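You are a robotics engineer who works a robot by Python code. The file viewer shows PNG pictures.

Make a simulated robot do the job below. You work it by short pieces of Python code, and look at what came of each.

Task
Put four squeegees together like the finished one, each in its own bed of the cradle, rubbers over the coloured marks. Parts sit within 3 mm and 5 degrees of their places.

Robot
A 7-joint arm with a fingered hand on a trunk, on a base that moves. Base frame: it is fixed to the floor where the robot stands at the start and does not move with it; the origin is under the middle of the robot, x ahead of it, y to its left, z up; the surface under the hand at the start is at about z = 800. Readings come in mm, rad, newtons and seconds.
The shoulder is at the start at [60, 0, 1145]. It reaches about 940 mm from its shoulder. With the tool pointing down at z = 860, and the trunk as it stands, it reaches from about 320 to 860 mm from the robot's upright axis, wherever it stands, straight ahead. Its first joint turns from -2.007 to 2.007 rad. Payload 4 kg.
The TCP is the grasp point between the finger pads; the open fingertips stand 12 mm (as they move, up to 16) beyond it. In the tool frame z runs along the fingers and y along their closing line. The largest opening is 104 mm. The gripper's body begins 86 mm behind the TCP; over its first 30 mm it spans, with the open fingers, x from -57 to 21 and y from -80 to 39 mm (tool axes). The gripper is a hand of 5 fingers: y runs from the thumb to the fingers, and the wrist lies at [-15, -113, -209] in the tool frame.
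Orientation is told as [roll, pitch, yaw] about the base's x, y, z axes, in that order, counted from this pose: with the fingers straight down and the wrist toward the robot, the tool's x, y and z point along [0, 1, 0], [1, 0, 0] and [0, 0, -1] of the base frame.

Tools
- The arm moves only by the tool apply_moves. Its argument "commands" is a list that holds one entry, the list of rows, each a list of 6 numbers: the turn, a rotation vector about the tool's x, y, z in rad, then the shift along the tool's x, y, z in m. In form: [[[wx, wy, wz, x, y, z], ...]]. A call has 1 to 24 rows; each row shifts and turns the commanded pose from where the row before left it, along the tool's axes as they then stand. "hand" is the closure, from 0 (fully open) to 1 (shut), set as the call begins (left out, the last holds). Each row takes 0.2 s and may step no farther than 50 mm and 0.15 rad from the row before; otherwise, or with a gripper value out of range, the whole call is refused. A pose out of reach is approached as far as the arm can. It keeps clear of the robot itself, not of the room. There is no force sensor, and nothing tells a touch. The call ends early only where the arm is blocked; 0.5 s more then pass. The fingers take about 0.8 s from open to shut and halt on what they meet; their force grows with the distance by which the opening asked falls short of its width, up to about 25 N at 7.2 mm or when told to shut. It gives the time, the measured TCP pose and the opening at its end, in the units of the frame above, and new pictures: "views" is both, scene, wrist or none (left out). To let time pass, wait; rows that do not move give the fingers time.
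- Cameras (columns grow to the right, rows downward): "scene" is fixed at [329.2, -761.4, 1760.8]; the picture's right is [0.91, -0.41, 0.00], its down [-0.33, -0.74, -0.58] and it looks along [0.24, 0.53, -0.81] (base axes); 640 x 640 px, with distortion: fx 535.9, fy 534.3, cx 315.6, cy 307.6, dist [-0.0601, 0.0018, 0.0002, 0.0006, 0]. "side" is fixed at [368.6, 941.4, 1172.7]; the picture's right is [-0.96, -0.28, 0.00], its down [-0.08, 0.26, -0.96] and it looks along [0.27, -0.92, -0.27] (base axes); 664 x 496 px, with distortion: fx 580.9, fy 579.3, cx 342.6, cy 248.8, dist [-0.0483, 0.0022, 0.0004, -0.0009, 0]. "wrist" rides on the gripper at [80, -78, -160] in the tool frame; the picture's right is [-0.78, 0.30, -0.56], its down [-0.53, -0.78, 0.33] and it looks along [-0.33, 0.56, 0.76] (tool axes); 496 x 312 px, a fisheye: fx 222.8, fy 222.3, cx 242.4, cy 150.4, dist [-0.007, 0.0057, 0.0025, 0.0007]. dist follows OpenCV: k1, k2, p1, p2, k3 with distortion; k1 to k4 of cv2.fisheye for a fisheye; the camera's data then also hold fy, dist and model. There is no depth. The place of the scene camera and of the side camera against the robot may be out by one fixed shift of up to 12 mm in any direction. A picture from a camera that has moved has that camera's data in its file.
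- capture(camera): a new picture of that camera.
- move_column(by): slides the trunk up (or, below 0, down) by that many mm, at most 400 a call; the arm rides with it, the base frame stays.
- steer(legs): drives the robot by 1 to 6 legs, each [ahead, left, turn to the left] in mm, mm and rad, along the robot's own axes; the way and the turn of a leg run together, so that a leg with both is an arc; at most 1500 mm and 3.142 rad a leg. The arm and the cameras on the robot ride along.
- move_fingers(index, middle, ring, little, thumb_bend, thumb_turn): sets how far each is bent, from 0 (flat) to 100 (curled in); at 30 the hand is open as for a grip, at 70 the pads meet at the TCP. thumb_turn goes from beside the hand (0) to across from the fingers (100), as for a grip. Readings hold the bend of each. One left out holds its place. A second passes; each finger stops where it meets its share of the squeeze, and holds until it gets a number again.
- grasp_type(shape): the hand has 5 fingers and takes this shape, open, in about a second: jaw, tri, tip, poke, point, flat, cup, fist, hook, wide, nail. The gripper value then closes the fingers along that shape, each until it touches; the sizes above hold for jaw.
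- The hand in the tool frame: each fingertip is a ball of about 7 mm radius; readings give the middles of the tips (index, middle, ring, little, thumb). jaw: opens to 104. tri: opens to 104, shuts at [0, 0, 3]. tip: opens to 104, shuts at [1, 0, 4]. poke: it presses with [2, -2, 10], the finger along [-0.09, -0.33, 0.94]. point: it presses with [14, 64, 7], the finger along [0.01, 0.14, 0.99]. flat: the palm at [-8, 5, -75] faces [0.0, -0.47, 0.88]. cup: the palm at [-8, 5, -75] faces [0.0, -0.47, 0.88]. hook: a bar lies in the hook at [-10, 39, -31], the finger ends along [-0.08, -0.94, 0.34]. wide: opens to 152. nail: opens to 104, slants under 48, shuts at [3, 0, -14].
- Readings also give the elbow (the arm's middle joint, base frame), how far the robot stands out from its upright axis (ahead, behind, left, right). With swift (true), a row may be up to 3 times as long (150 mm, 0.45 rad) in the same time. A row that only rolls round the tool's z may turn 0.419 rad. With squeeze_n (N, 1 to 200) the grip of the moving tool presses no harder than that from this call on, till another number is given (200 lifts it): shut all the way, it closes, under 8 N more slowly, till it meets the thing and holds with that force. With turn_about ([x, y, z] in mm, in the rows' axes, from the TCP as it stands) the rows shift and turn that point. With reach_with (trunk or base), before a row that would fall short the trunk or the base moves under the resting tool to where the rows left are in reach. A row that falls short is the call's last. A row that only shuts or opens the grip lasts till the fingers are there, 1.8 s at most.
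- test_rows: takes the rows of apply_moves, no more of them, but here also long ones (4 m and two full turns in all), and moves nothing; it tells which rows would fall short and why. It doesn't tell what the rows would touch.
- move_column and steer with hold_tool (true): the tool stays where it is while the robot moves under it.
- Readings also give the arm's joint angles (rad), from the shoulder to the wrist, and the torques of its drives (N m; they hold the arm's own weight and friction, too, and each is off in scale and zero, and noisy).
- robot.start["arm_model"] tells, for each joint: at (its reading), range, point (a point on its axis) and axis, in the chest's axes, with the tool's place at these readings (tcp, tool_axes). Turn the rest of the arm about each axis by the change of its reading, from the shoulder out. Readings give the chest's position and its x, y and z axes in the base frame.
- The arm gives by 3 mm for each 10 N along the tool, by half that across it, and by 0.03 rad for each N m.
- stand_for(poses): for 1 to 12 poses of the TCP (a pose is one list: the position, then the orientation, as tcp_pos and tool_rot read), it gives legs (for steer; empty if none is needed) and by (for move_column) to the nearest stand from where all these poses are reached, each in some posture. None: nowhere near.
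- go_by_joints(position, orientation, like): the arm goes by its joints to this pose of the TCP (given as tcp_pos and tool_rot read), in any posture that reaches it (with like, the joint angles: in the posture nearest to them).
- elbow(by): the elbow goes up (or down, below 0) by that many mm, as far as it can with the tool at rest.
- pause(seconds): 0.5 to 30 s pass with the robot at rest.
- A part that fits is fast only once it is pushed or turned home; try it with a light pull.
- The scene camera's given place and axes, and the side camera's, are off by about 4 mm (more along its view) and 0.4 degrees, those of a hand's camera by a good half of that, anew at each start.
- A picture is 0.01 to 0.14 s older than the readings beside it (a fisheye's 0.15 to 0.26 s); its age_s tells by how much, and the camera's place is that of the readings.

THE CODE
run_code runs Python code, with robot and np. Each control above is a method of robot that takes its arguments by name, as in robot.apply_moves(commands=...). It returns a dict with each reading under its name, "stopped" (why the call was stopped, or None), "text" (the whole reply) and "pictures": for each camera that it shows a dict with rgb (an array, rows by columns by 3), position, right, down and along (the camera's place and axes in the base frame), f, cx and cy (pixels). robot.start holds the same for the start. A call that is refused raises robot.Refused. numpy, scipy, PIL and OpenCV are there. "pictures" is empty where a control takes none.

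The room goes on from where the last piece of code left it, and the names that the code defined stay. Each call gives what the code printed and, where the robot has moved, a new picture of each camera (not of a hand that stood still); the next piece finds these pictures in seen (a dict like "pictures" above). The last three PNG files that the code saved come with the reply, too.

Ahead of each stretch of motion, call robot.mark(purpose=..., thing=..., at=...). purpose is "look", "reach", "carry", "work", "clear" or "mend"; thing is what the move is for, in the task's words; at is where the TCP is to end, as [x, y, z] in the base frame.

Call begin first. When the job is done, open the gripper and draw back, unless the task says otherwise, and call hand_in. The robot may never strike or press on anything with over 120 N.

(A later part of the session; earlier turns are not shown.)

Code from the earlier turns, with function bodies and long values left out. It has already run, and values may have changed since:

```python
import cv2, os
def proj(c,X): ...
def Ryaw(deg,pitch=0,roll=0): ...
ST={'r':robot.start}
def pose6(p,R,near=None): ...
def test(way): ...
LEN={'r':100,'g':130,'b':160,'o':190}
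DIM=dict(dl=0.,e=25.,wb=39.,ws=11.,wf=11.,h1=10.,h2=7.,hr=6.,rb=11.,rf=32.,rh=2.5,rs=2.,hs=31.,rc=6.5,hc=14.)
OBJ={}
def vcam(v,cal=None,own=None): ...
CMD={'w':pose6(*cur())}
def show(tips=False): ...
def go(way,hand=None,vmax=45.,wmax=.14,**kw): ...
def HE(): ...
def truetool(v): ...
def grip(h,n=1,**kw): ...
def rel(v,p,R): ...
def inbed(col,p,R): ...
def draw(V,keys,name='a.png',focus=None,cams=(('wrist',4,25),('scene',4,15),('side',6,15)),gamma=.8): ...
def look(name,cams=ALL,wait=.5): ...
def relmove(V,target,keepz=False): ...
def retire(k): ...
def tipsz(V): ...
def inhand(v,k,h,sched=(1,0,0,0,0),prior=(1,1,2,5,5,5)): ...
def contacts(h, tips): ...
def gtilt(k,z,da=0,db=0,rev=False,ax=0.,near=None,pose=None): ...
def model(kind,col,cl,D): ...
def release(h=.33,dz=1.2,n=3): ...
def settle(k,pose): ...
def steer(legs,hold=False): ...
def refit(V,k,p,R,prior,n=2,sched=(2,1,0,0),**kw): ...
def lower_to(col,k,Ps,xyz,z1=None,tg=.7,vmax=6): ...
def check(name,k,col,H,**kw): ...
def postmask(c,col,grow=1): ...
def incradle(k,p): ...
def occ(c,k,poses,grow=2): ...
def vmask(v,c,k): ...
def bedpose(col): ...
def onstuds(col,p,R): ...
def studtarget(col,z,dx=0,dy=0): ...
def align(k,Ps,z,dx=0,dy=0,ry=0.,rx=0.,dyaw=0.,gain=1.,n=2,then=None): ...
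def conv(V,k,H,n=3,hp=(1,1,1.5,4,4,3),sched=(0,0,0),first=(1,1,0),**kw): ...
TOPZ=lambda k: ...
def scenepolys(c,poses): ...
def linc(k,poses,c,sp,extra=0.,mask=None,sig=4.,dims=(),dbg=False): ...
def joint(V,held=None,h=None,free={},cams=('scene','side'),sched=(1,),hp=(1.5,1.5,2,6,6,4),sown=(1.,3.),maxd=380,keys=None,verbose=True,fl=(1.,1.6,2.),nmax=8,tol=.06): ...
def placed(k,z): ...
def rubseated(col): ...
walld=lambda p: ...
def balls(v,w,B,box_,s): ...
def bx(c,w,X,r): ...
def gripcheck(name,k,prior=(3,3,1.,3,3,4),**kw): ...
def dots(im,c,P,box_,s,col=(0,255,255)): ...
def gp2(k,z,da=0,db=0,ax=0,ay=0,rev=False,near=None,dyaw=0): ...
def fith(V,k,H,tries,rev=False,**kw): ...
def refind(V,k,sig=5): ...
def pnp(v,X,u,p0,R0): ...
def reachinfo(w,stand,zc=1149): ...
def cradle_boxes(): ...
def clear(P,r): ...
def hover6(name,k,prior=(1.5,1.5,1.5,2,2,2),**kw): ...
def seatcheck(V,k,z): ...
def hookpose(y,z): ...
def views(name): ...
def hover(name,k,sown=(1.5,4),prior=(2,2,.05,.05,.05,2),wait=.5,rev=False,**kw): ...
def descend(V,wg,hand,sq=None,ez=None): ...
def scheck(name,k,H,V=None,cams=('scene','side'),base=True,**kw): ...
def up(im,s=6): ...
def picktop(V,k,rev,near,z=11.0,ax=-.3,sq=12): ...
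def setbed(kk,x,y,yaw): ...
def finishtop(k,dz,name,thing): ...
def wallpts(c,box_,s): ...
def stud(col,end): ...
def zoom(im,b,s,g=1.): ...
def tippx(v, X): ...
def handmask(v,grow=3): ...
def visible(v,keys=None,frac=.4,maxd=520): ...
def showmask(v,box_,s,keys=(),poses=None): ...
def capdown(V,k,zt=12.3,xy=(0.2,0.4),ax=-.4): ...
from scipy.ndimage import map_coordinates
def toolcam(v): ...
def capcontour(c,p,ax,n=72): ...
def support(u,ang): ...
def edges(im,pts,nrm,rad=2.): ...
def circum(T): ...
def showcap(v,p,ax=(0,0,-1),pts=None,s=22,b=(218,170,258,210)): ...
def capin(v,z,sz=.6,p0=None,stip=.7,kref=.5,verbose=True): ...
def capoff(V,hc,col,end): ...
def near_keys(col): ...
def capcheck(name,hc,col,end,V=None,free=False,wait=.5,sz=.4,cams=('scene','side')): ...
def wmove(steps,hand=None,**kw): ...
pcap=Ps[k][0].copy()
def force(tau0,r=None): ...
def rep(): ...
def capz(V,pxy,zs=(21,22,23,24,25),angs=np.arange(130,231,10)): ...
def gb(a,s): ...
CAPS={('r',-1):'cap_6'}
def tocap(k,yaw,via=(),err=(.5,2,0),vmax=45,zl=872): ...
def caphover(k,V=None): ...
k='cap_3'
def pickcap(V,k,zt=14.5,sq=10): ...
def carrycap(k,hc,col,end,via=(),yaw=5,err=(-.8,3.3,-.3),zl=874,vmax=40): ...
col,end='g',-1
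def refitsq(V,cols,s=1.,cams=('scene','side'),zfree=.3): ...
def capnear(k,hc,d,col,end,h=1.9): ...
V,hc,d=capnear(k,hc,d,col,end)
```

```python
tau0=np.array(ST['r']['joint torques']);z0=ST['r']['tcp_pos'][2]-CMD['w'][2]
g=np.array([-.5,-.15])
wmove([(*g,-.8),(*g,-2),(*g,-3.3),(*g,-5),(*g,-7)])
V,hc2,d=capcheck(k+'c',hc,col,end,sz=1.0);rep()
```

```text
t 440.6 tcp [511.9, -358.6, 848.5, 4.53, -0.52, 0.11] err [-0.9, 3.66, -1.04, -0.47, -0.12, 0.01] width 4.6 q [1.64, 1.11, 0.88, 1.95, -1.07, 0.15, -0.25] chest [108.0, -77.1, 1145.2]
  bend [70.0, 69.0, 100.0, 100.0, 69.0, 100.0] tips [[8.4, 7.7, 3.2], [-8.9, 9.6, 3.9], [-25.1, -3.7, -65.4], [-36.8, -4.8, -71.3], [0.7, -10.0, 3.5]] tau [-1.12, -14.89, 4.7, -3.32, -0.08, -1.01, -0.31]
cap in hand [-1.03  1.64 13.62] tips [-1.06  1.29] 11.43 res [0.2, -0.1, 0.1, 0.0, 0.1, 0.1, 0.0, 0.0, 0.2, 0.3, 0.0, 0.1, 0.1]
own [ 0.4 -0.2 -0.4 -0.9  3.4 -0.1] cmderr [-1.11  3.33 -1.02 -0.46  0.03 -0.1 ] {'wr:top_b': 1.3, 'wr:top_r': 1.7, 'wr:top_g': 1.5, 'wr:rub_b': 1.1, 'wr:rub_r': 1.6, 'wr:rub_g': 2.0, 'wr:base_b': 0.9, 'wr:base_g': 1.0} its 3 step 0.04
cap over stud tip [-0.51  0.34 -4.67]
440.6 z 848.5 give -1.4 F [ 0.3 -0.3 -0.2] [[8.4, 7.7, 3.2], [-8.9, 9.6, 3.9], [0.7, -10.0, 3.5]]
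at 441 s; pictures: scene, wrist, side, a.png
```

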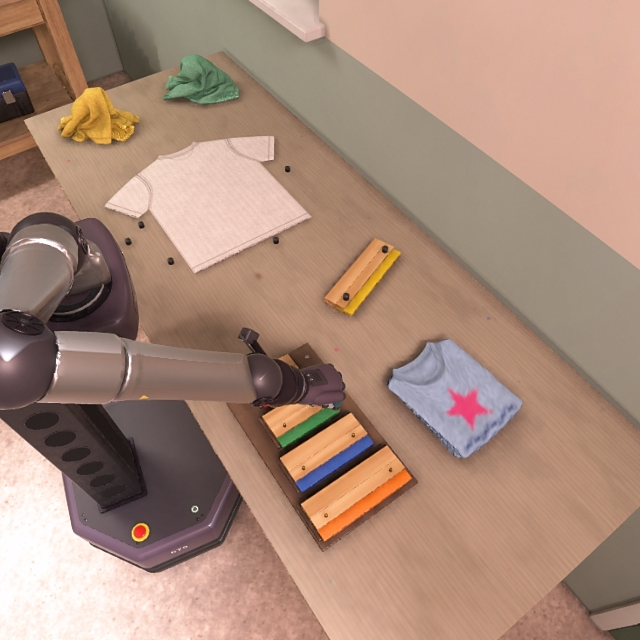

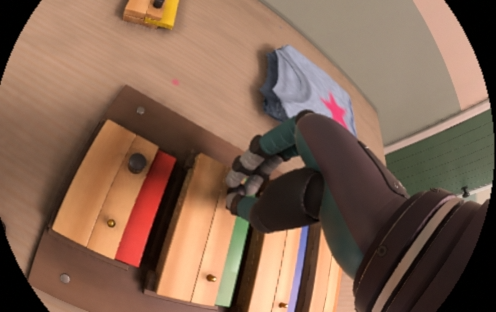

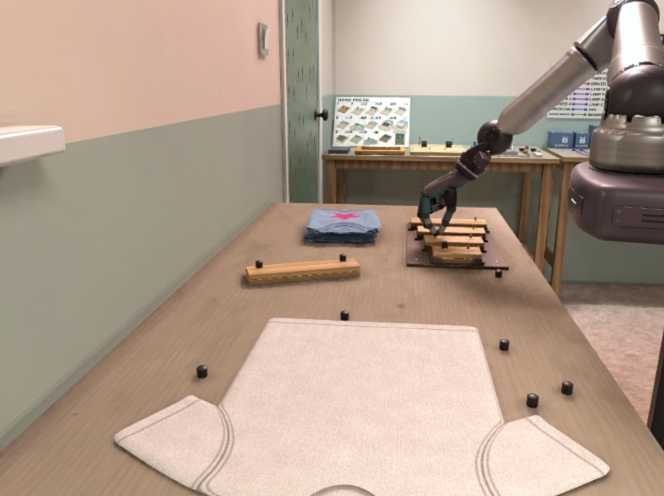

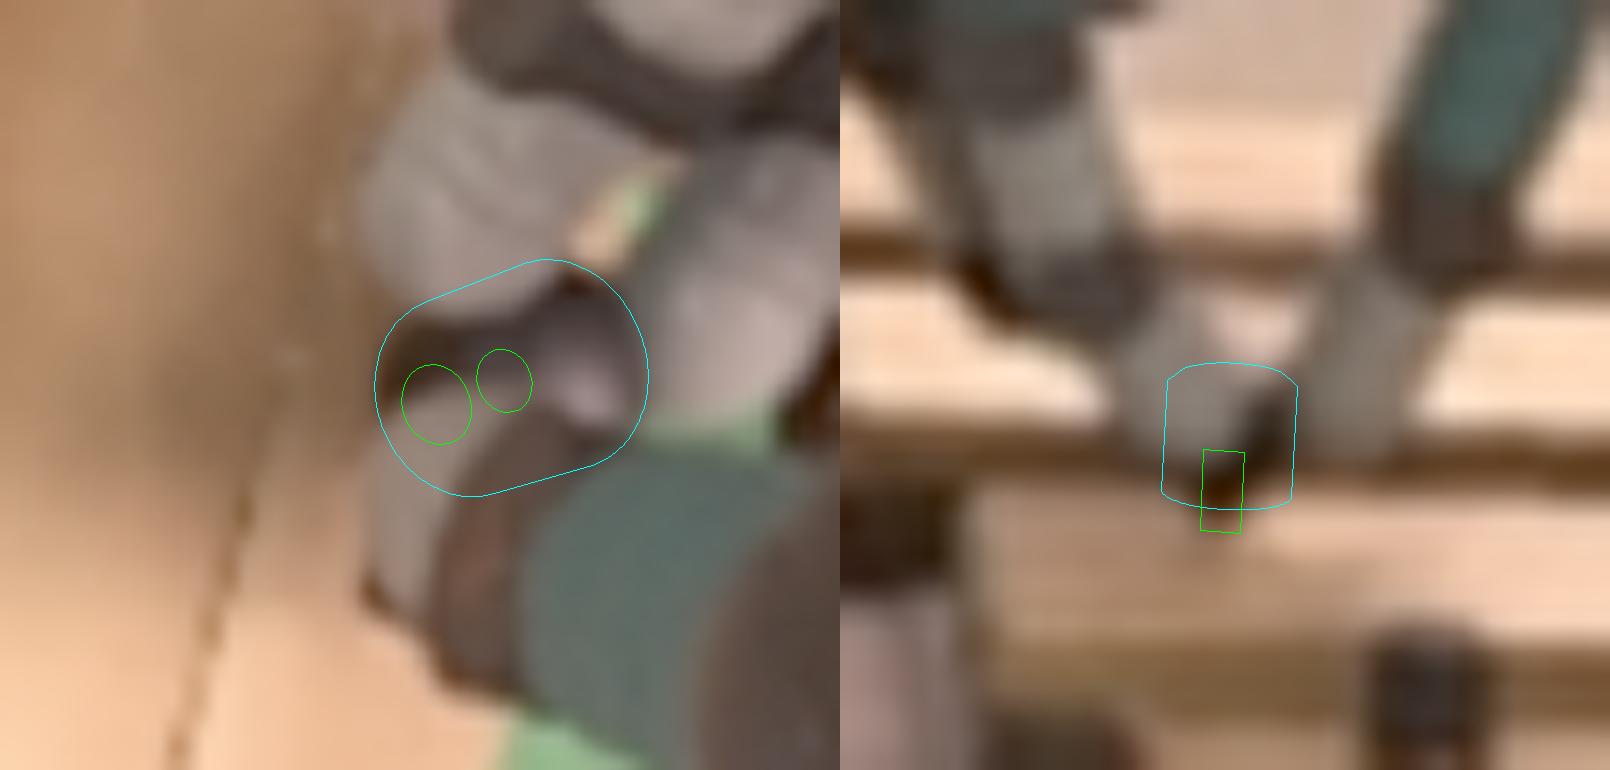

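```python
hc=hc2;z0=-.4
robot.mark(purpose='work',thing='cap',at=[float(x) for x in np.array(ST['r']['tcp_pos'])+[0,0,-4.2]])
zseat=CMD['w'][2]-(8.9+d[2])
dz=-(8.9+d[2])-7.5
wmove([(.3,-.2,dz*.2),(.3,-.2,dz*.5),(.3,-.2,dz*.8),(.3,-.2,dz)],hand=1,squeeze_n=15);rep()
V,hc3,d3=capcheck(k+'d',hc,col,end,sz=1.5,wait=0);print('tool',truetool(V['wrist'])[0]-stud(col,end))
```

```text
441.7 z 842.6 give 5.2 F [-2.  -0.5 13.5] [[9.1, 7.1, 3.2], [-10.1, 8.5, 3.3], [0.0, -9.7, 2.6]]
t 441.7 tcp [512.7, -357.9, 842.6, 4.53, -0.69, 0.06] err [-0.4, 4.56, 4.79, -0.47, -0.29, -0.04] width 5.4 q [1.62, 1.12, 0.86, 1.94, -1.08, 0.13, -0.25] chest [107.6, -77.0, 1144.8]
  bend [71.0, 70.0, 100.0, 100.0, 69.0, 100.0] tips [[9.1, 7.1, 3.2], [-10.1, 8.5, 3.3], [-25.1, -3.7, -65.4], [-36.8, -4.8, -71.3], [0.0, -9.7, 2.6]] tau [-1.77, -11.24, 1.16, -2.29, -0.33, -0.02, -0.43]
cap in hand [-1.48  1.73 12.28] tips [-0.95  1.68] 11.42 res [0.1, -0.1, 0.7, -0.1, -0.1, 0.3, 0.3, 0.2, 0.2, 0.3, -0.0, 0.2, 0.3]
own [ 0.3  0.6  0.3 -0.7  3.7  0.3] cmderr [-0.64  3.87  5.7  -0.47 -0.09 -0.14] {'wr:top_b': 1.4, 'wr:top_r': 5.1, 'wr:top_g': 3.0, 'wr:rub_b': 1.2, 'wr:rub_r': 1.5, 'wr:rub_g': 2.8, 'wr:base_b': 1.3, 'wr:base_g': 0.9} its 4 step 0.0
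cap over stud tip [ 0.42  0.23 -8.34]
tool [-1.52955663  1.57390107 35.17875558]
at 442 s; pictures: scene, wrist, side, a.png
```

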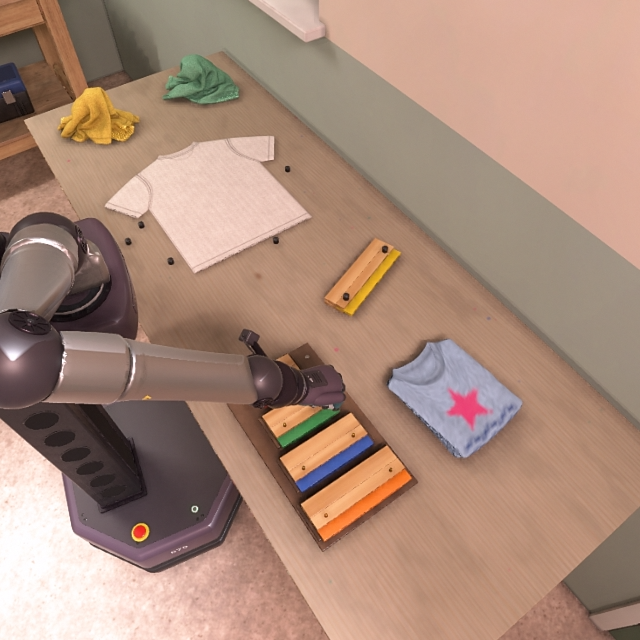

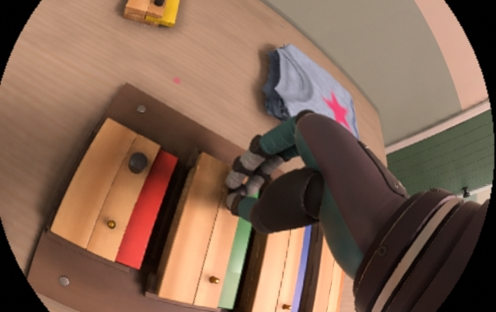

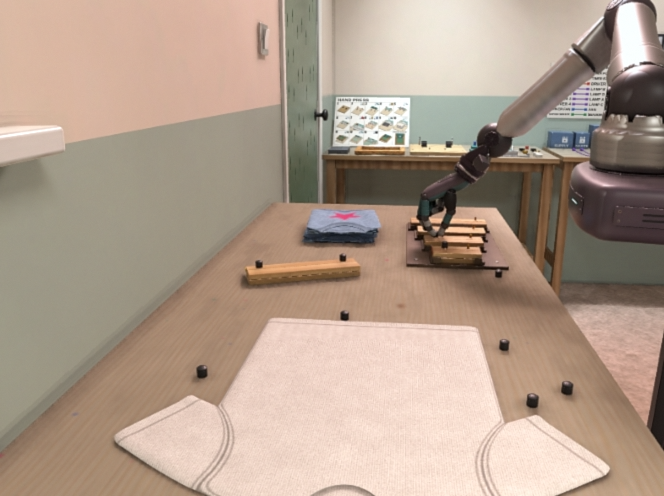

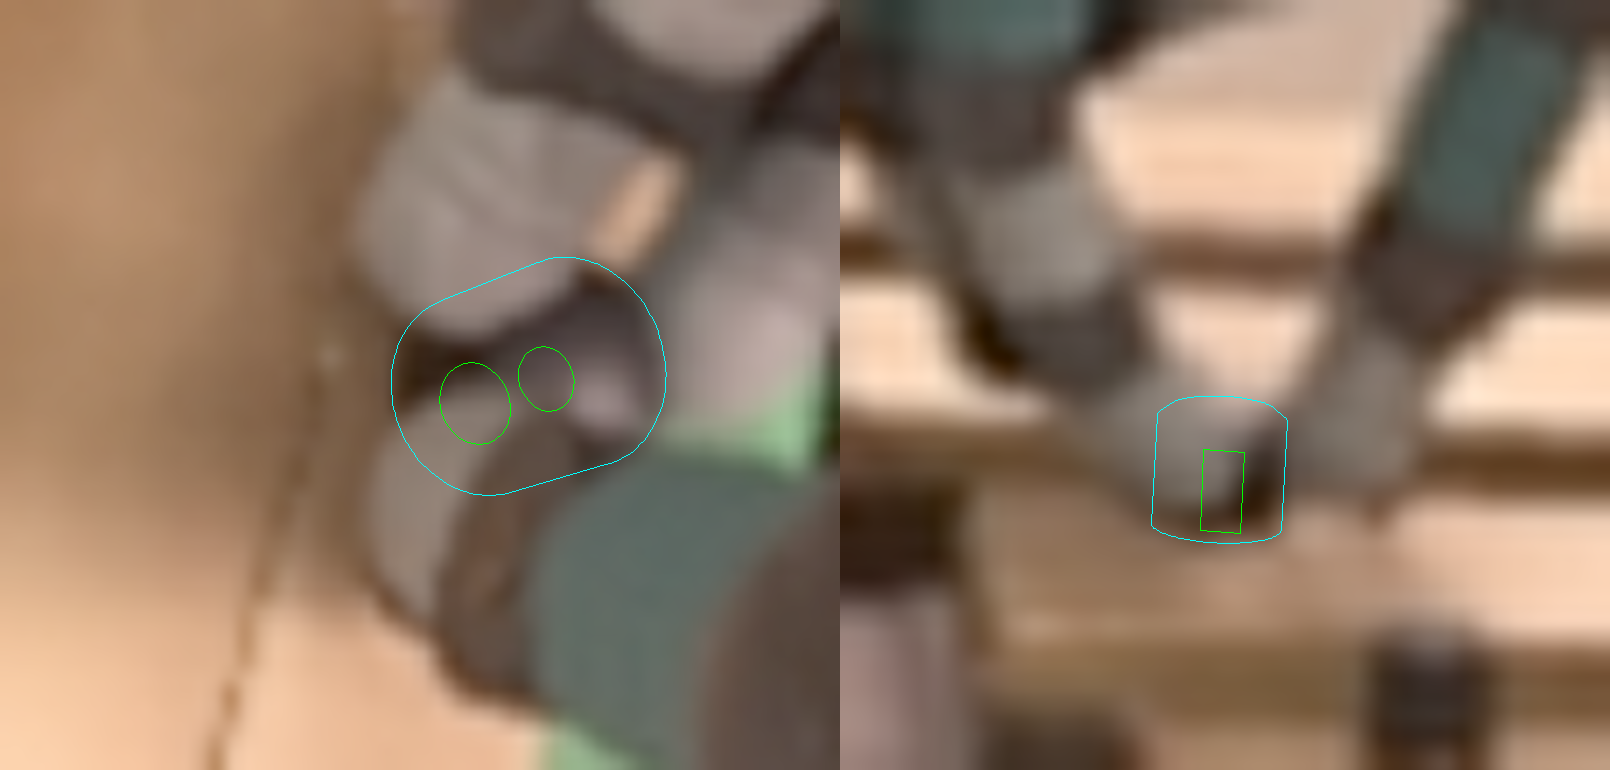

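```python
def pullcheck(k,col,end,give,up=2.8):
    wmove([(0,0,give*.5),(0,0,give+up*.4),(0,0,give+up)],hand=1,squeeze_n=8);rep()
    V=look(k+'q');a='top_'+col;Ps=joint(V,free={a:[1,1,3,4,4,1]},sched=(2,1,0,0),nmax=14,keys=[j for j in near_keys(col) if j not in('rub_'+col,'base_'+col)])
    print(onstuds(col,*Ps[a]),'tool',(truetool(V['wrist'])[0]-stud(col,end)).round(1));capin(V['wrist'],13,sz=1)
    ims=[]
    for nm in (k+'d',k+'q'):
        Vx=views(nm);cs=vcam(Vx['side']);u=proj(cs,OBJ['base_'+col]['p']+[0,0,25]).round().astype(int);ims.append(np.hstack([zoom(Vx['wrist']['raw']['rgb'],(190,160,270,230),6,.6),zoom(cs['rgb'],(u[0]-48,u[1]-19,u[0]+48,u[1]+16),12,.7)]))
    cv2.imwrite('a.png',np.vstack(ims)[...,::-1]);return V,Ps
V,Ps=pullcheck(k,col,end,6.2)
```

```text
442.6 z 846.4 give -0.0 F [ 0.7 -0.3 -2. ] [[8.1, 7.4, 3.9], [-9.3, 9.1, 3.6], [0.0, -9.7, 2.6]]
own [ 0.8  1.  -0.6 -2.7  3.1  0.9] cmderr [-0.48  3.72 -1.02 -0.51  0.1  -0.06] {'wr:top_b': 1.5, 'wr:top_r': 2.5, 'wr:top_g': 1.8, 'wr:rub_b': 1.6, 'wr:rub_r': 1.5, 'wr:base_b': 2.0, 'sc:top_g': 1.3, 'si:top_g': 4.6} its 9 step 0.02
{'far': [-0.52, 0.05, 11.62], 'near': [-0.52, -0.01, 11.95], 'rot': [0.02, -0.23, -0.04]} tool [-1.4  1.4 37.5]
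cap in hand [-1.24  0.9  13.48] tips [-1.27  1.37] 11.14 res [0.1, -0.1, 0.1, 0.2, 0.1, -0.2, -0.1, 0.4, 0.4, 0.2, 0.0, 0.2, 0.4]
at 443 s; pictures: scene, wrist, side, a.png
```

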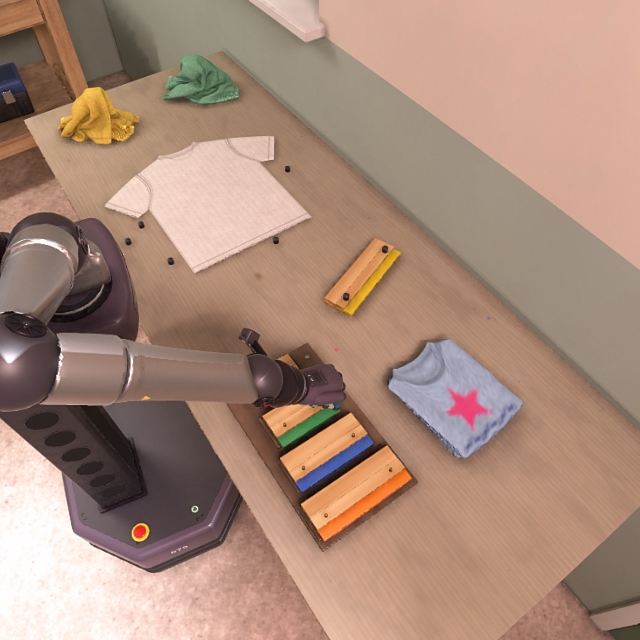

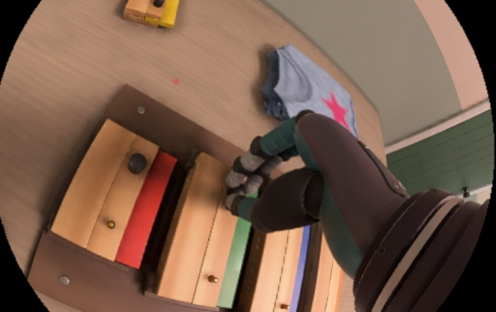

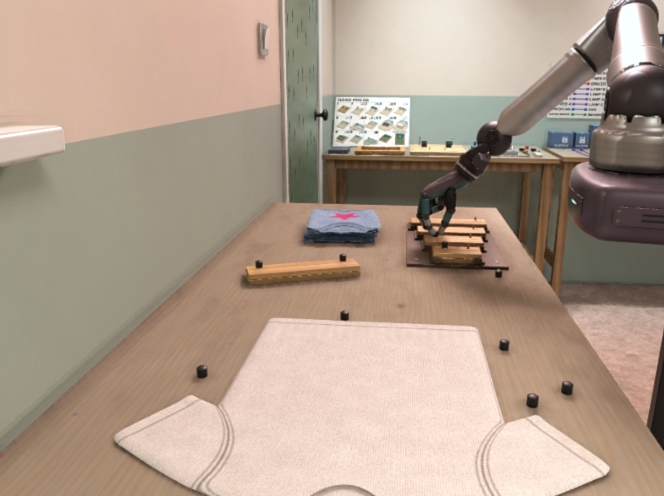

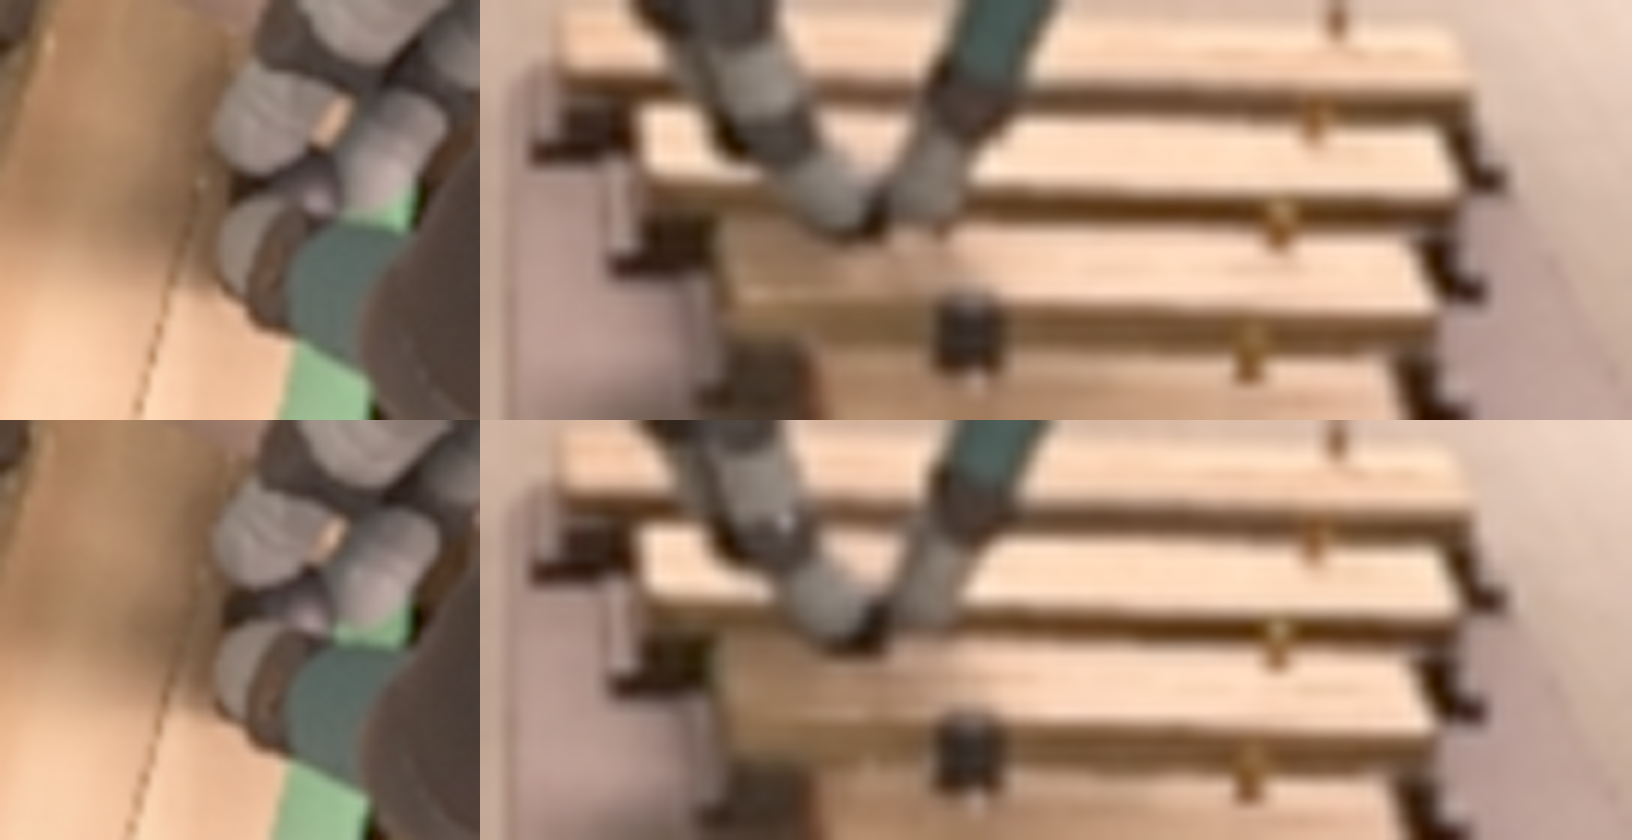

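```python
def pulllook(k,col,end,nm='q',ref='d'):
    V=look(k+nm);a='top_'+col;Ps=joint(V,free={a:[1,1,3,4,4,1]},sched=(2,1,0,0),nmax=14,keys=[j for j in near_keys(col) if j not in('rub_'+col,'base_'+col)])
    print(onstuds(col,*Ps[a]),'tool',(truetool(V['wrist'])[0]-stud(col,end)).round(1));capin(V['wrist'],13.5,sz=1)
    ims=[]
    for n in (k+ref,k+nm):
        Vx=views(n);cs=vcam(Vx['side']);u=proj(cs,OBJ['base_'+col]['p']+[0,0,25]).round().astype(int);ims.append(np.hstack([zoom(Vx['wrist']['raw']['rgb'],(190,160,270,230),6,.6),zoom(cs['rgb'],(u[0]-48,u[1]-19,u[0]+48,u[1]+16),12,.7)]))
    cv2.imwrite('a.png',np.vstack(ims)[...,::-1]);return V,Ps
wmove([(0,0,1.3),(0,0,2.5)]);rep()
V,Ps=pulllook(k,col,end,'r')
```

```text
443.8 z 848.6 give -0.3 F [ 1.4 -0.4 -2.9] [[8.1, 7.4, 3.9], [-8.6, 10.1, 2.6], [0.3, -10.6, 3.3]]
own [-0.6  0.2 -0.2 -1.5  2.8  0.5] cmderr [-0.95  3.08 -1.43 -0.48  0.01  0.  ] {'wr:top_b': 1.7, 'wr:top_r': 1.4, 'wr:top_g': 1.1, 'wr:rub_b': 1.8, 'wr:rub_r': 2.5, 'wr:base_b': 2.2, 'sc:top_g': 1.8, 'si:top_g': 2.6} its 11 step 0.02
{'far': [-0.25, 0.22, 13.88], 'near': [-0.27, 0.25, 12.24], 'rot': [-0.08, 1.17, 0.02]} tool [-1.8  0.8 39.5]
cap in hand [-1.02  1.3  13.59] tips [-1.52  0.88] 11.62 res [-0.0, -0.1, 0.0, 0.3, 0.1, -0.1, 0.1, -0.0, -0.1, -0.0, -0.1, 0.1, 0.3]
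at 444 s; pictures: scene, wrist, side, a.png
```

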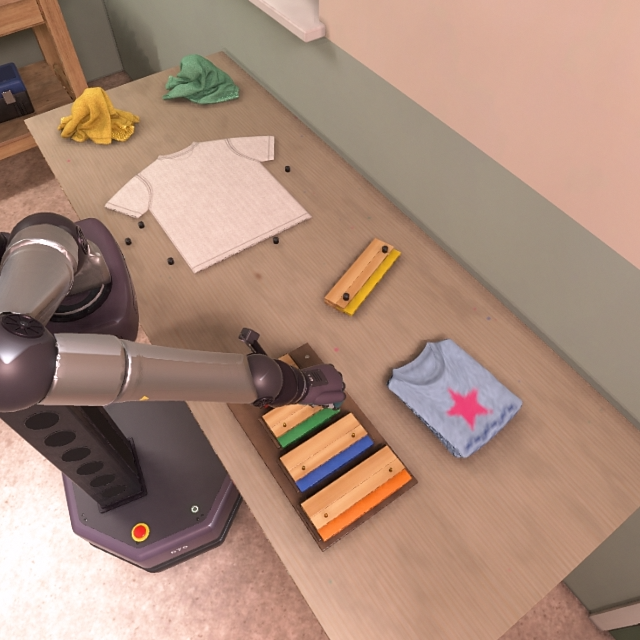

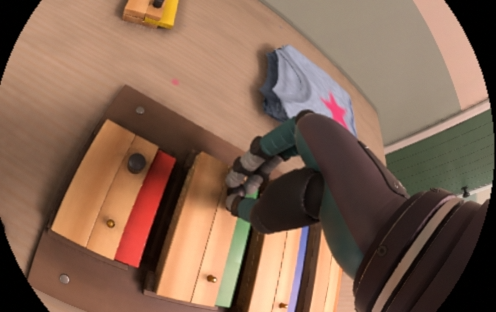

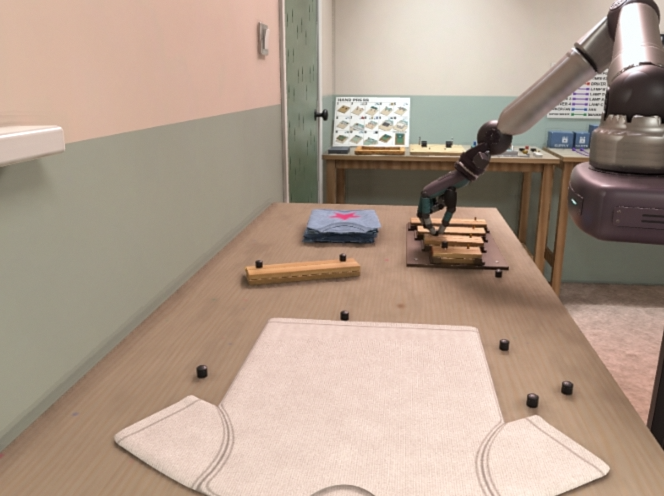

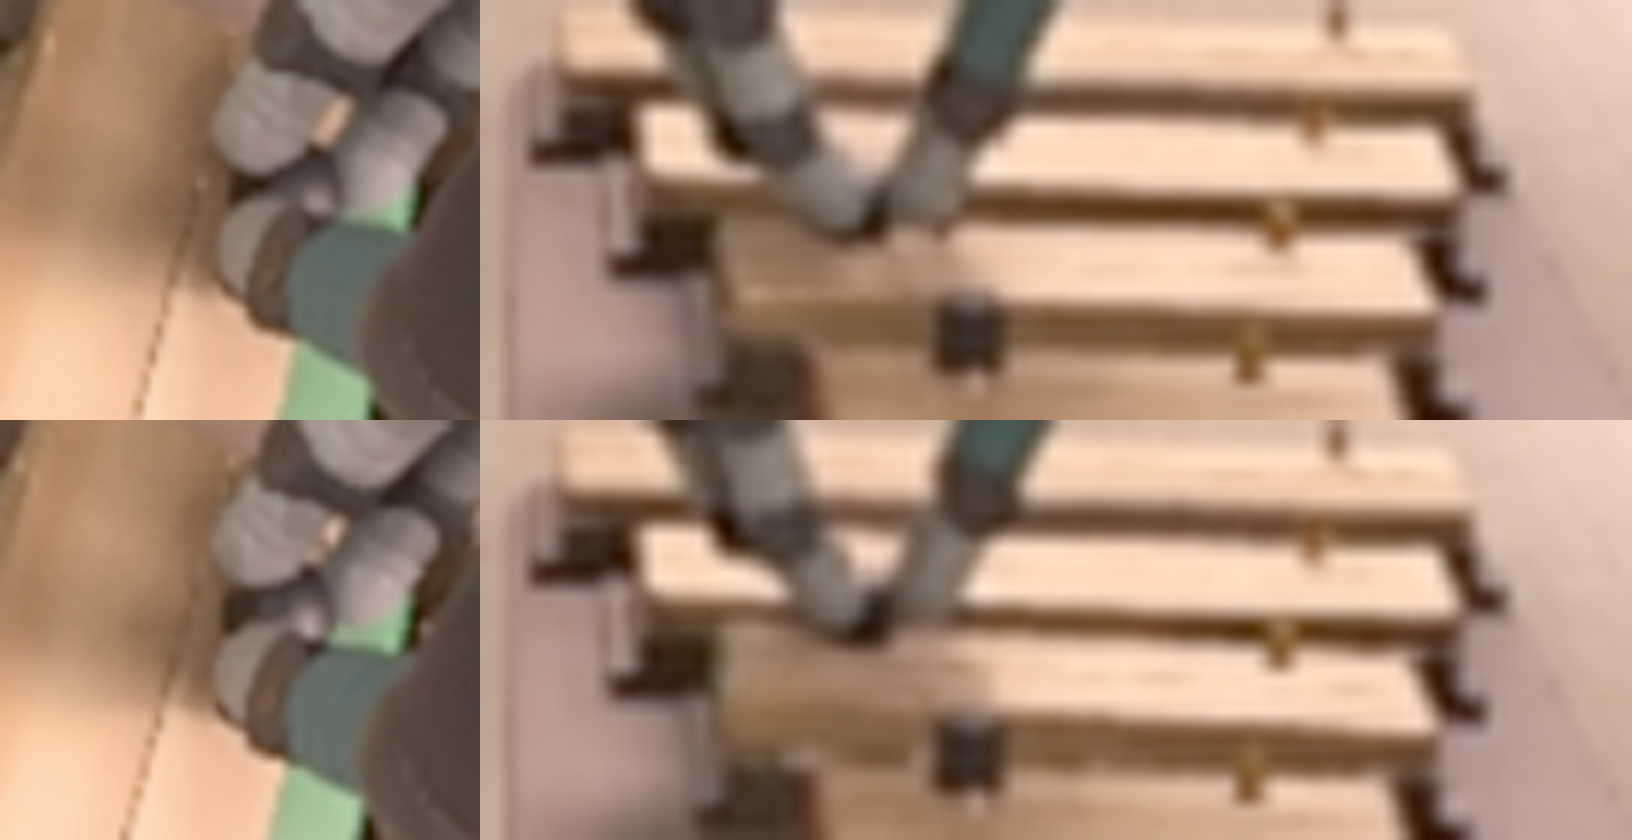

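```python
def capleave(k,col,end,down):
    wmove([(0,0,-down*.55),(0,0,-down)])
    w0=np.array(CMD['w']);robot.mark(purpose='clear',thing='cap',at=[float(w0[0]),float(w0[1]),float(w0[2]+17)])
    wmove([(0,0,0),(0,0,2),(0,0,9),(0,0,17)],hand=1-26/104)
    return capseat(k,col,end)
def capseat(k,col,end,V=None,cams=('scene','side')):
    V=V or look(k+'f');show()
    ps=stud(col,end);OBJ[k].update(p=ps+[0,0,23],R=np.eye(3),held=False,dz=DIM['pt']+22.4);CAPS[(col,end)]=k
    a='top_'+col;b='base_'+col;oth=[j for (c,e),j in CAPS.items() if c==col and j!=k]
    fr={k:[1,1,3,.5,.5,.05],a:[.8,.8,.5,.5,.5,.8],b:[.8,.8,.05,.05,.05,.8],'rub_'+col:[.8,.8,.05,.05,.05,.8]};fr.update({j:[1,1,1,.5,.5,.05] for j in oth})
    Ps=joint(V,free=fr,sched=(2,1,0,0),nmax=14,keys=near_keys(col)+[k]+oth,cams=cams)
    s=LEN[col]/2-25;ph=Ps[a][0]+Ps[a][1]@[s*end,0,DIM['h1']]
    print('cap foot over hole',(Ps[k][0]-ph).round(2),'over plate',round(Ps[k][0][2]-ps[2],2),[x.round(2) for x in inbed(col,*Ps[a])],inbed(col,*Ps[b]))
    draw(V,[k],cams=(('wrist',9,25),('scene',9,15),('side',13,20)))
    for j in fr: settle(j,Ps[j])
    return V,Ps
V,Ps=capleave(k,col,end,3.2)
```

```text
t 447.7 tcp [512.4, -358.7, 863.4, 4.47, -0.46, 0.23] err [-0.7, 3.76, 0.29, -0.53, -0.06, 0.13] width 25.9 q [1.67, 1.1, 0.94, 1.96, -1.07, 0.2, -0.24] chest [109.0, -76.4, 1145.8]
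own [ 0.5  1.  -0.9 -0.9  2.5 -0.1] cmderr [-0.89  3.09  0.11 -0.49  0.05 -0.01] {'wr:top_b': 1.3, 'wr:top_r': 3.3, 'wr:top_g': 1.7, 'wr:rub_b': 1.5, 'wr:rub_r': 2.1, 'wr:rub_g': 0.5, 'wr:base_b': 1.8, 'wr:base_g': 0.8, 'wr:cap_3': 2.1, 'sc:cap_3': 0.7, 'sc:top_g': 2.9, 'sc:base_g': 0.2, 'sc:rub_g': 2.5, 'si:cap_3': 2.4, 'si:top_g': 2.3, 'si:base_g': 0.0, 'si:rub_g': 0.3} its 13 step 0.05
cap foot over hole [0.17 0.54 0.89] over plate 23.28 [array([ 0.25,  0.33, 11.37]), array([0.03, 0.01, 0.61])] (array([-0.03,  0.19,  0.  ]), array([-0.  ,  0.  ,  0.67]))
at 448 s; pictures: scene, wrist, side, a.png
```

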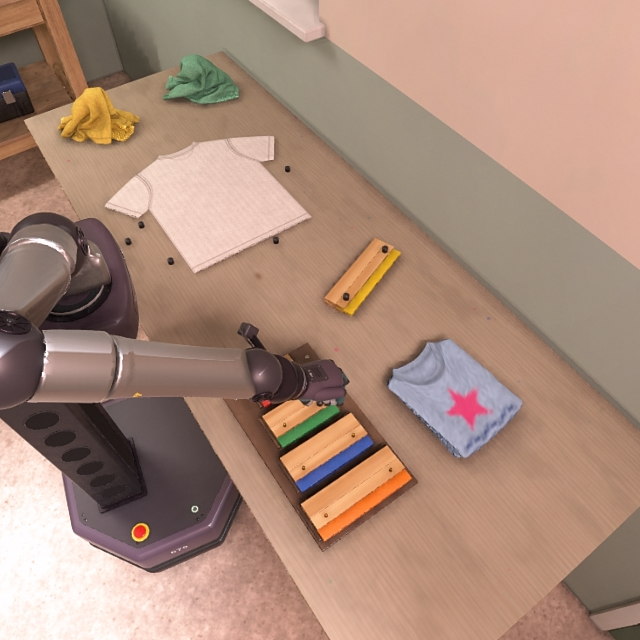

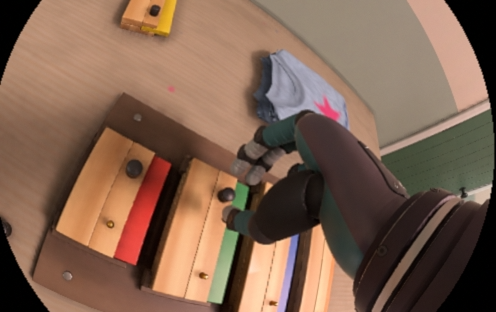

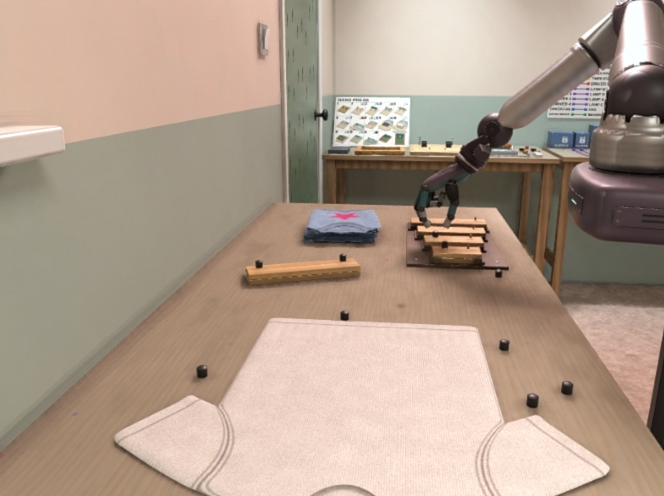

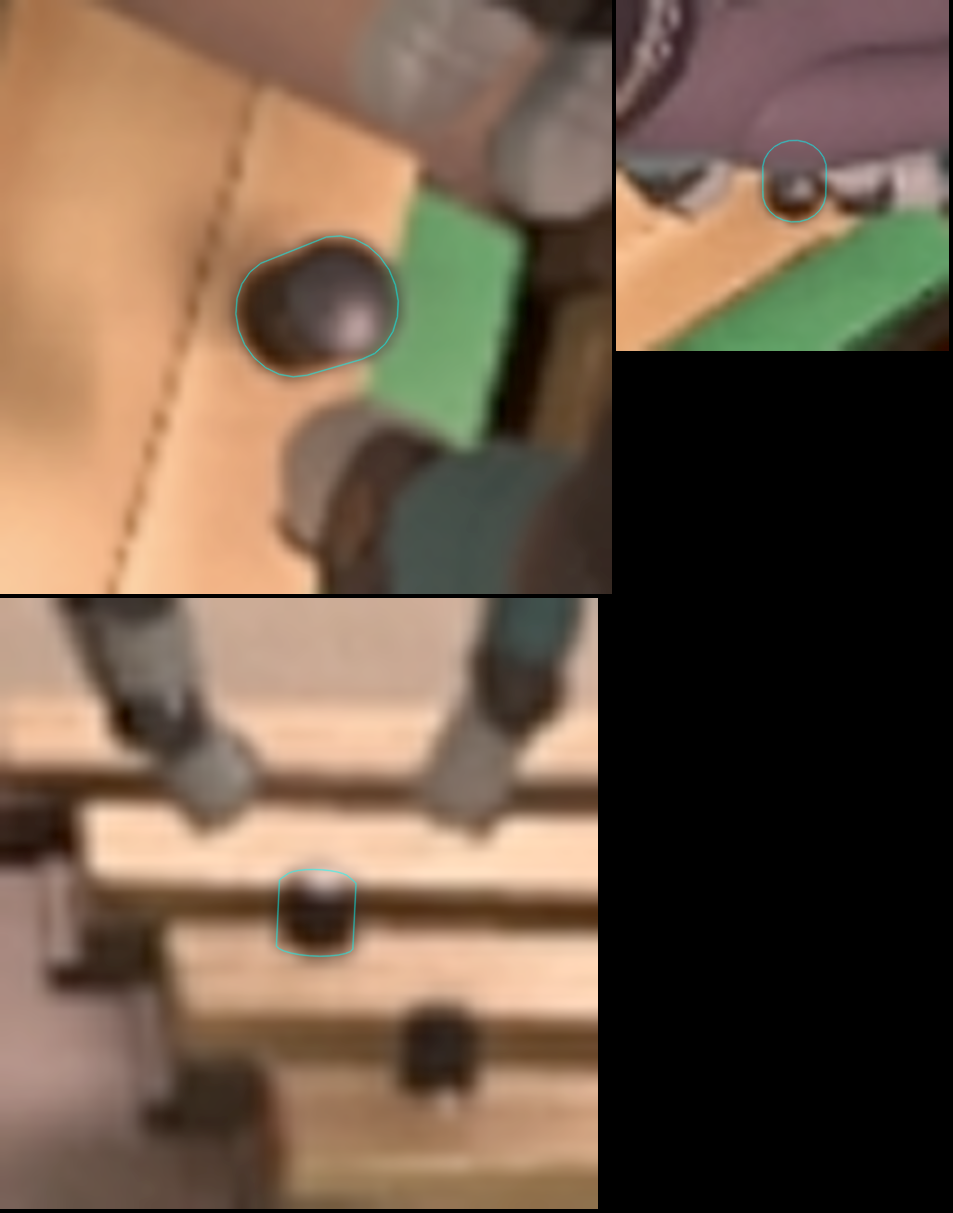

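```python
def capht(V,col,end,cams=('scene','side'),sxy=.5,verbose=False):
    j=CAPS[(col,end)];a='top_'+col
    fr={j:[sxy,sxy,3,.2,.2,.05],a:[1,1,.3,.3,.3,1],'rub_'+col:[1,1,.05,.05,.05,1]}
    Ps=joint(V,free=fr,sched=(1,0,0),nmax=12,keys=[x for x in near_keys(col) if x!='base_'+col]+[j],cams=cams,verbose=verbose)
    s=LEN[col]/2-25;ph=Ps[a][0]+Ps[a][1]@[s*end,0,DIM['h1']];return (Ps[j][0]-ph).round(2),round(Ps[j][0][2]-OBJ['cradle']['p'][2],2)
for nm in ('cap_3a','cap_3b','cap_3c','cap_3d','cap_3f'):
    print(nm,'red',capht(views(nm),'r',-1,('side',),sxy=1.5))
print('green',capht(V,'g',-1,('side',),sxy=1.5),capht(V,'g',-1,sxy=1.5))
# side-camera brightness profiles through the caps
def prof(Vx,p):
    cs=vcam(Vx['side']);zs=np.arange(14,44,1.);L=cs['rgb'].astype(float)@[.4,.45,.15];out=[]
    for z in zs:
        u=proj(cs,np.array([[p[0]+dx,p[1],OBJ['cradle']['p'][2]+z] for dx in (-2,0,2)]));out.append(map_coordinates(L,[u[:,1],u[:,0]],order=3).mean())
    return zs,np.array(out)
import matplotlib;matplotlib.use('Agg');import matplotlib.pyplot as plt
plt.figure(figsize=(10,6))
for nm,p,lab in (('c6f',pcap,'red unpressed'),('cap_3f',OBJ['cap_6']['p'],'red pressed'),('cap_3a',OBJ['cap_6']['p'],'red pressed a'),('cap_3f',OBJ['cap_3']['p'],'green')):
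    plt.plot(*prof(views(nm),p),label=lab)
plt.legend();plt.grid();plt.savefig('a.png',dpi=90)
```

```text
cap_3a red (array([0.07, 0.12, 0.78]), np.float64(23.27))
cap_3b red (array([-0.04,  0.06,  0.52]), np.float64(23.02))
cap_3c red (array([-0.14,  0.03,  0.73]), np.float64(23.17))
cap_3d red (array([-0.14,  0.08,  0.53]), np.float64(23.01))
cap_3f red (array([-0.16,  0.05,  0.85]), np.float64(23.26))
green (array([-0.05,  0.65,  1.14]), np.float64(23.45)) (array([0.17, 0.68, 0.89]), np.float64(23.21))
Traceback (most recent call last):
  File "code210", line 15, in <module>
    import matplotlib;matplotlib.use('Agg');import matplotlib.pyplot as plt
    ^^^^^^^^^^^^^^^^^
ModuleNotFoundError: No module named 'matplotlib'
at 448 s; pictures: none, as the robot has not moved
```

```python
def prof(Vx,p,dxs=(-2,0,2)):
    cs=vcam(Vx['side']);zs=np.arange(12,46,.25);L=cs['rgb'].astype(float)@[.4,.45,.15];out=[]
    for z in zs:
        u=proj(cs,np.array([[p[0]+dx,p[1],OBJ['cradle']['p'][2]+z] for dx in dxs]));out.append(map_coordinates(L,[u[:,1],u[:,0]],order=3).mean())
    return zs,np.array(out)
def plot(curves,name='a.png',xr=(12,46),yr=(0,255)):
    W_,H_=1100,640;im=np.full((H_,W_,3),255,np.uint8);cols=[(200,0,0),(0,150,0),(0,0,220),(0,160,200),(160,0,160),(90,90,90),(0,0,0),(200,140,0),(120,200,0),(255,120,180)]
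    f=lambda x,y:np.c_[(np.array(x)-xr[0])/(xr[1]-xr[0])*W_,H_-(np.array(y)-yr[0])/(yr[1]-yr[0])*H_].round().astype(np.int32)
    for x in range(int(xr[0]),int(xr[1]),2): q=f([x,x],yr);cv2.polylines(im,[q],False,(220,220,220));cv2.putText(im,str(x),(int(q[0,0]),H_-5),0,.45,(0,0,0))
    for i,(x,y,l) in enumerate(curves): cv2.polylines(im,[f(x,y)],False,cols[i],2,cv2.LINE_AA);cv2.putText(im,l,(400,20+20*i),0,.55,cols[i],1)
    cv2.imwrite(name,im)
def foot(zs,L):
    lo=L[(zs>25)&(zs<29)].mean();hi=L[(zs>14.5)&(zs<17)].mean();m=(lo+hi)/2;i=np.where((zs<26)&(L>m))[0].max();return round(float(zs[i]+(L[i]-m)/(L[i]-L[i+1])*.25),2)
C=[]
for nm,p,lab in (('c6f',pcap,'red unpressed'),('c6p',pcap,'red loaded'),('cap_3f',OBJ['cap_6']['p'],'red pressed f'),('cap_3a',OBJ['cap_6']['p'],'red pressed a'),('cap_3c',OBJ['cap_6']['p'],'red pressed c'),('cap_3f',OBJ['cap_3']['p'],'green')):
    z,L=prof(views(nm),p);C.append((z,L,lab));print(lab,foot(z,L))
plot(C)
```

```text
red unpressed 22.51
red loaded 22.12
red pressed f 22.37
red pressed a 22.25
red pressed c 22.42
green 21.62
at 448 s; pictures: a.png
```

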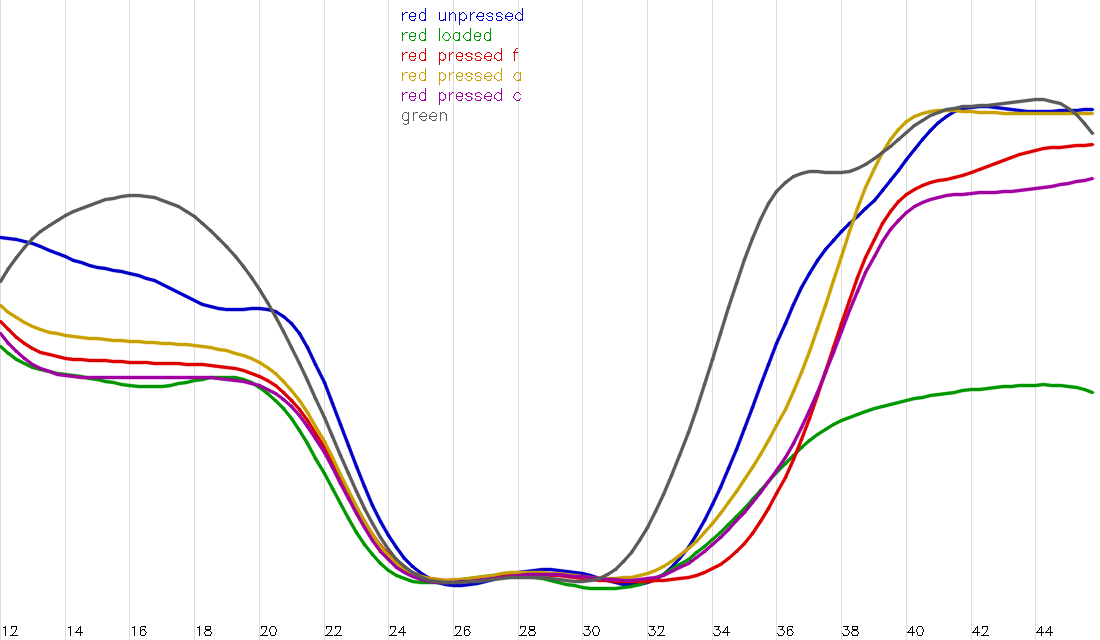

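```python
def toppress(V,k,pk,F=25):
    h=rel(V['wrist'],pk,np.eye(3))[0];R=Ryaw(*CMD['w'][3:]);g=(R@[h[0]+.3,h[1]+1.5,0])[:2]*.9
    gap=h[2]-DIM['hc']-10.2;give=F*.36
    robot.mark(purpose='work',thing='cap',at=[float(x) for x in np.array(ST['r']['tcp_pos'])+[*g,-gap]])
    global tau0,z0;tau0=np.array(ST['r']['joint torques']);z0=ST['r']['tcp_pos'][2]-CMD['w'][2]
    wmove([(*g*.3,0),(*g*.6,-gap*.15),(*g*.9,-gap*.35),(*g,-gap*.6),(*g,-gap*.9),(*g,-gap-give*.35),(*g,-gap-give*.7),(*g,-gap-give)],hand=1,squeeze_n=15);rep()
    w0=np.array(CMD['w']);robot.mark(purpose='clear',thing='cap',at=[float(w0[0]),float(w0[1]),float(w0[2]+gap+give)])
    wmove([(0,0,give*.5),(0,0,give+1.5)])
    wmove([(*-g*.5,(gap-1.5)*.5),(*-g,gap-1.5)],hand=1-26/104)
Vf=V;Pf=Ps
toppress(V,k,Ps[k][0])
V=look(k+'f2');V,Ps=capseat(k,col,end,V=V)
print(capht(V,'g',-1,('side',),sxy=1.5),capht(V,'g',-1,sxy=1.5),foot(*prof(V,OBJ[k]['p'])))
```

```text
450.5 z 854.7 give 9.0 F [-4.4 -0.5 21.5] [[7.6, 3.5, 2.9], [-9.2, 4.4, 3.0], [-0.9, -0.3, 1.9]]
t 453.2 tcp [513.9, -358.6, 863.1, 4.53, -0.46, 0.11] err [0.8, 3.86, -0.01, -0.47, -0.06, 0.01] width 25.1 q [1.67, 1.1, 0.93, 1.95, -1.06, 0.2, -0.25] chest [107.5, -77.3, 1145.9]
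own [ 0.3  0.3 -0.3 -2.3  3.3 -2.5] cmderr [-0.51  2.79 -0.54 -0.52  0.11 -0.11] {'wr:top_b': 1.0, 'wr:top_r': 3.0, 'wr:top_g': 1.6, 'wr:rub_b': 1.6, 'wr:rub_r': 1.8, 'wr:rub_g': 1.4, 'wr:base_b': 1.5, 'wr:base_g': 2.0, 'wr:cap_3': 2.2, 'sc:cap_3': 0.6, 'sc:top_g': 2.7, 'sc:base_g': 0.1, 'sc:rub_g': 2.1, 'si:cap_3': 1.9, 'si:top_g': 3.1, 'si:base_g': 0.0, 'si:rub_g': 0.5} its 6 step 0.06
cap foot over hole [0.43 0.63 0.78] over plate 23.07 [array([ 0.17,  0.3 , 11.26]), array([-0.08,  0.01,  0.57])] (array([-0.73,  0.19,  0.01]), array([-0.  ,  0.  ,  0.66]))
(array([0.19, 0.6 , 1.02]), np.float64(23.35)) (array([0.39, 0.73, 0.81]), np.float64(23.09)) 21.68
at 453 s; pictures: scene, wrist, side, a.png
```

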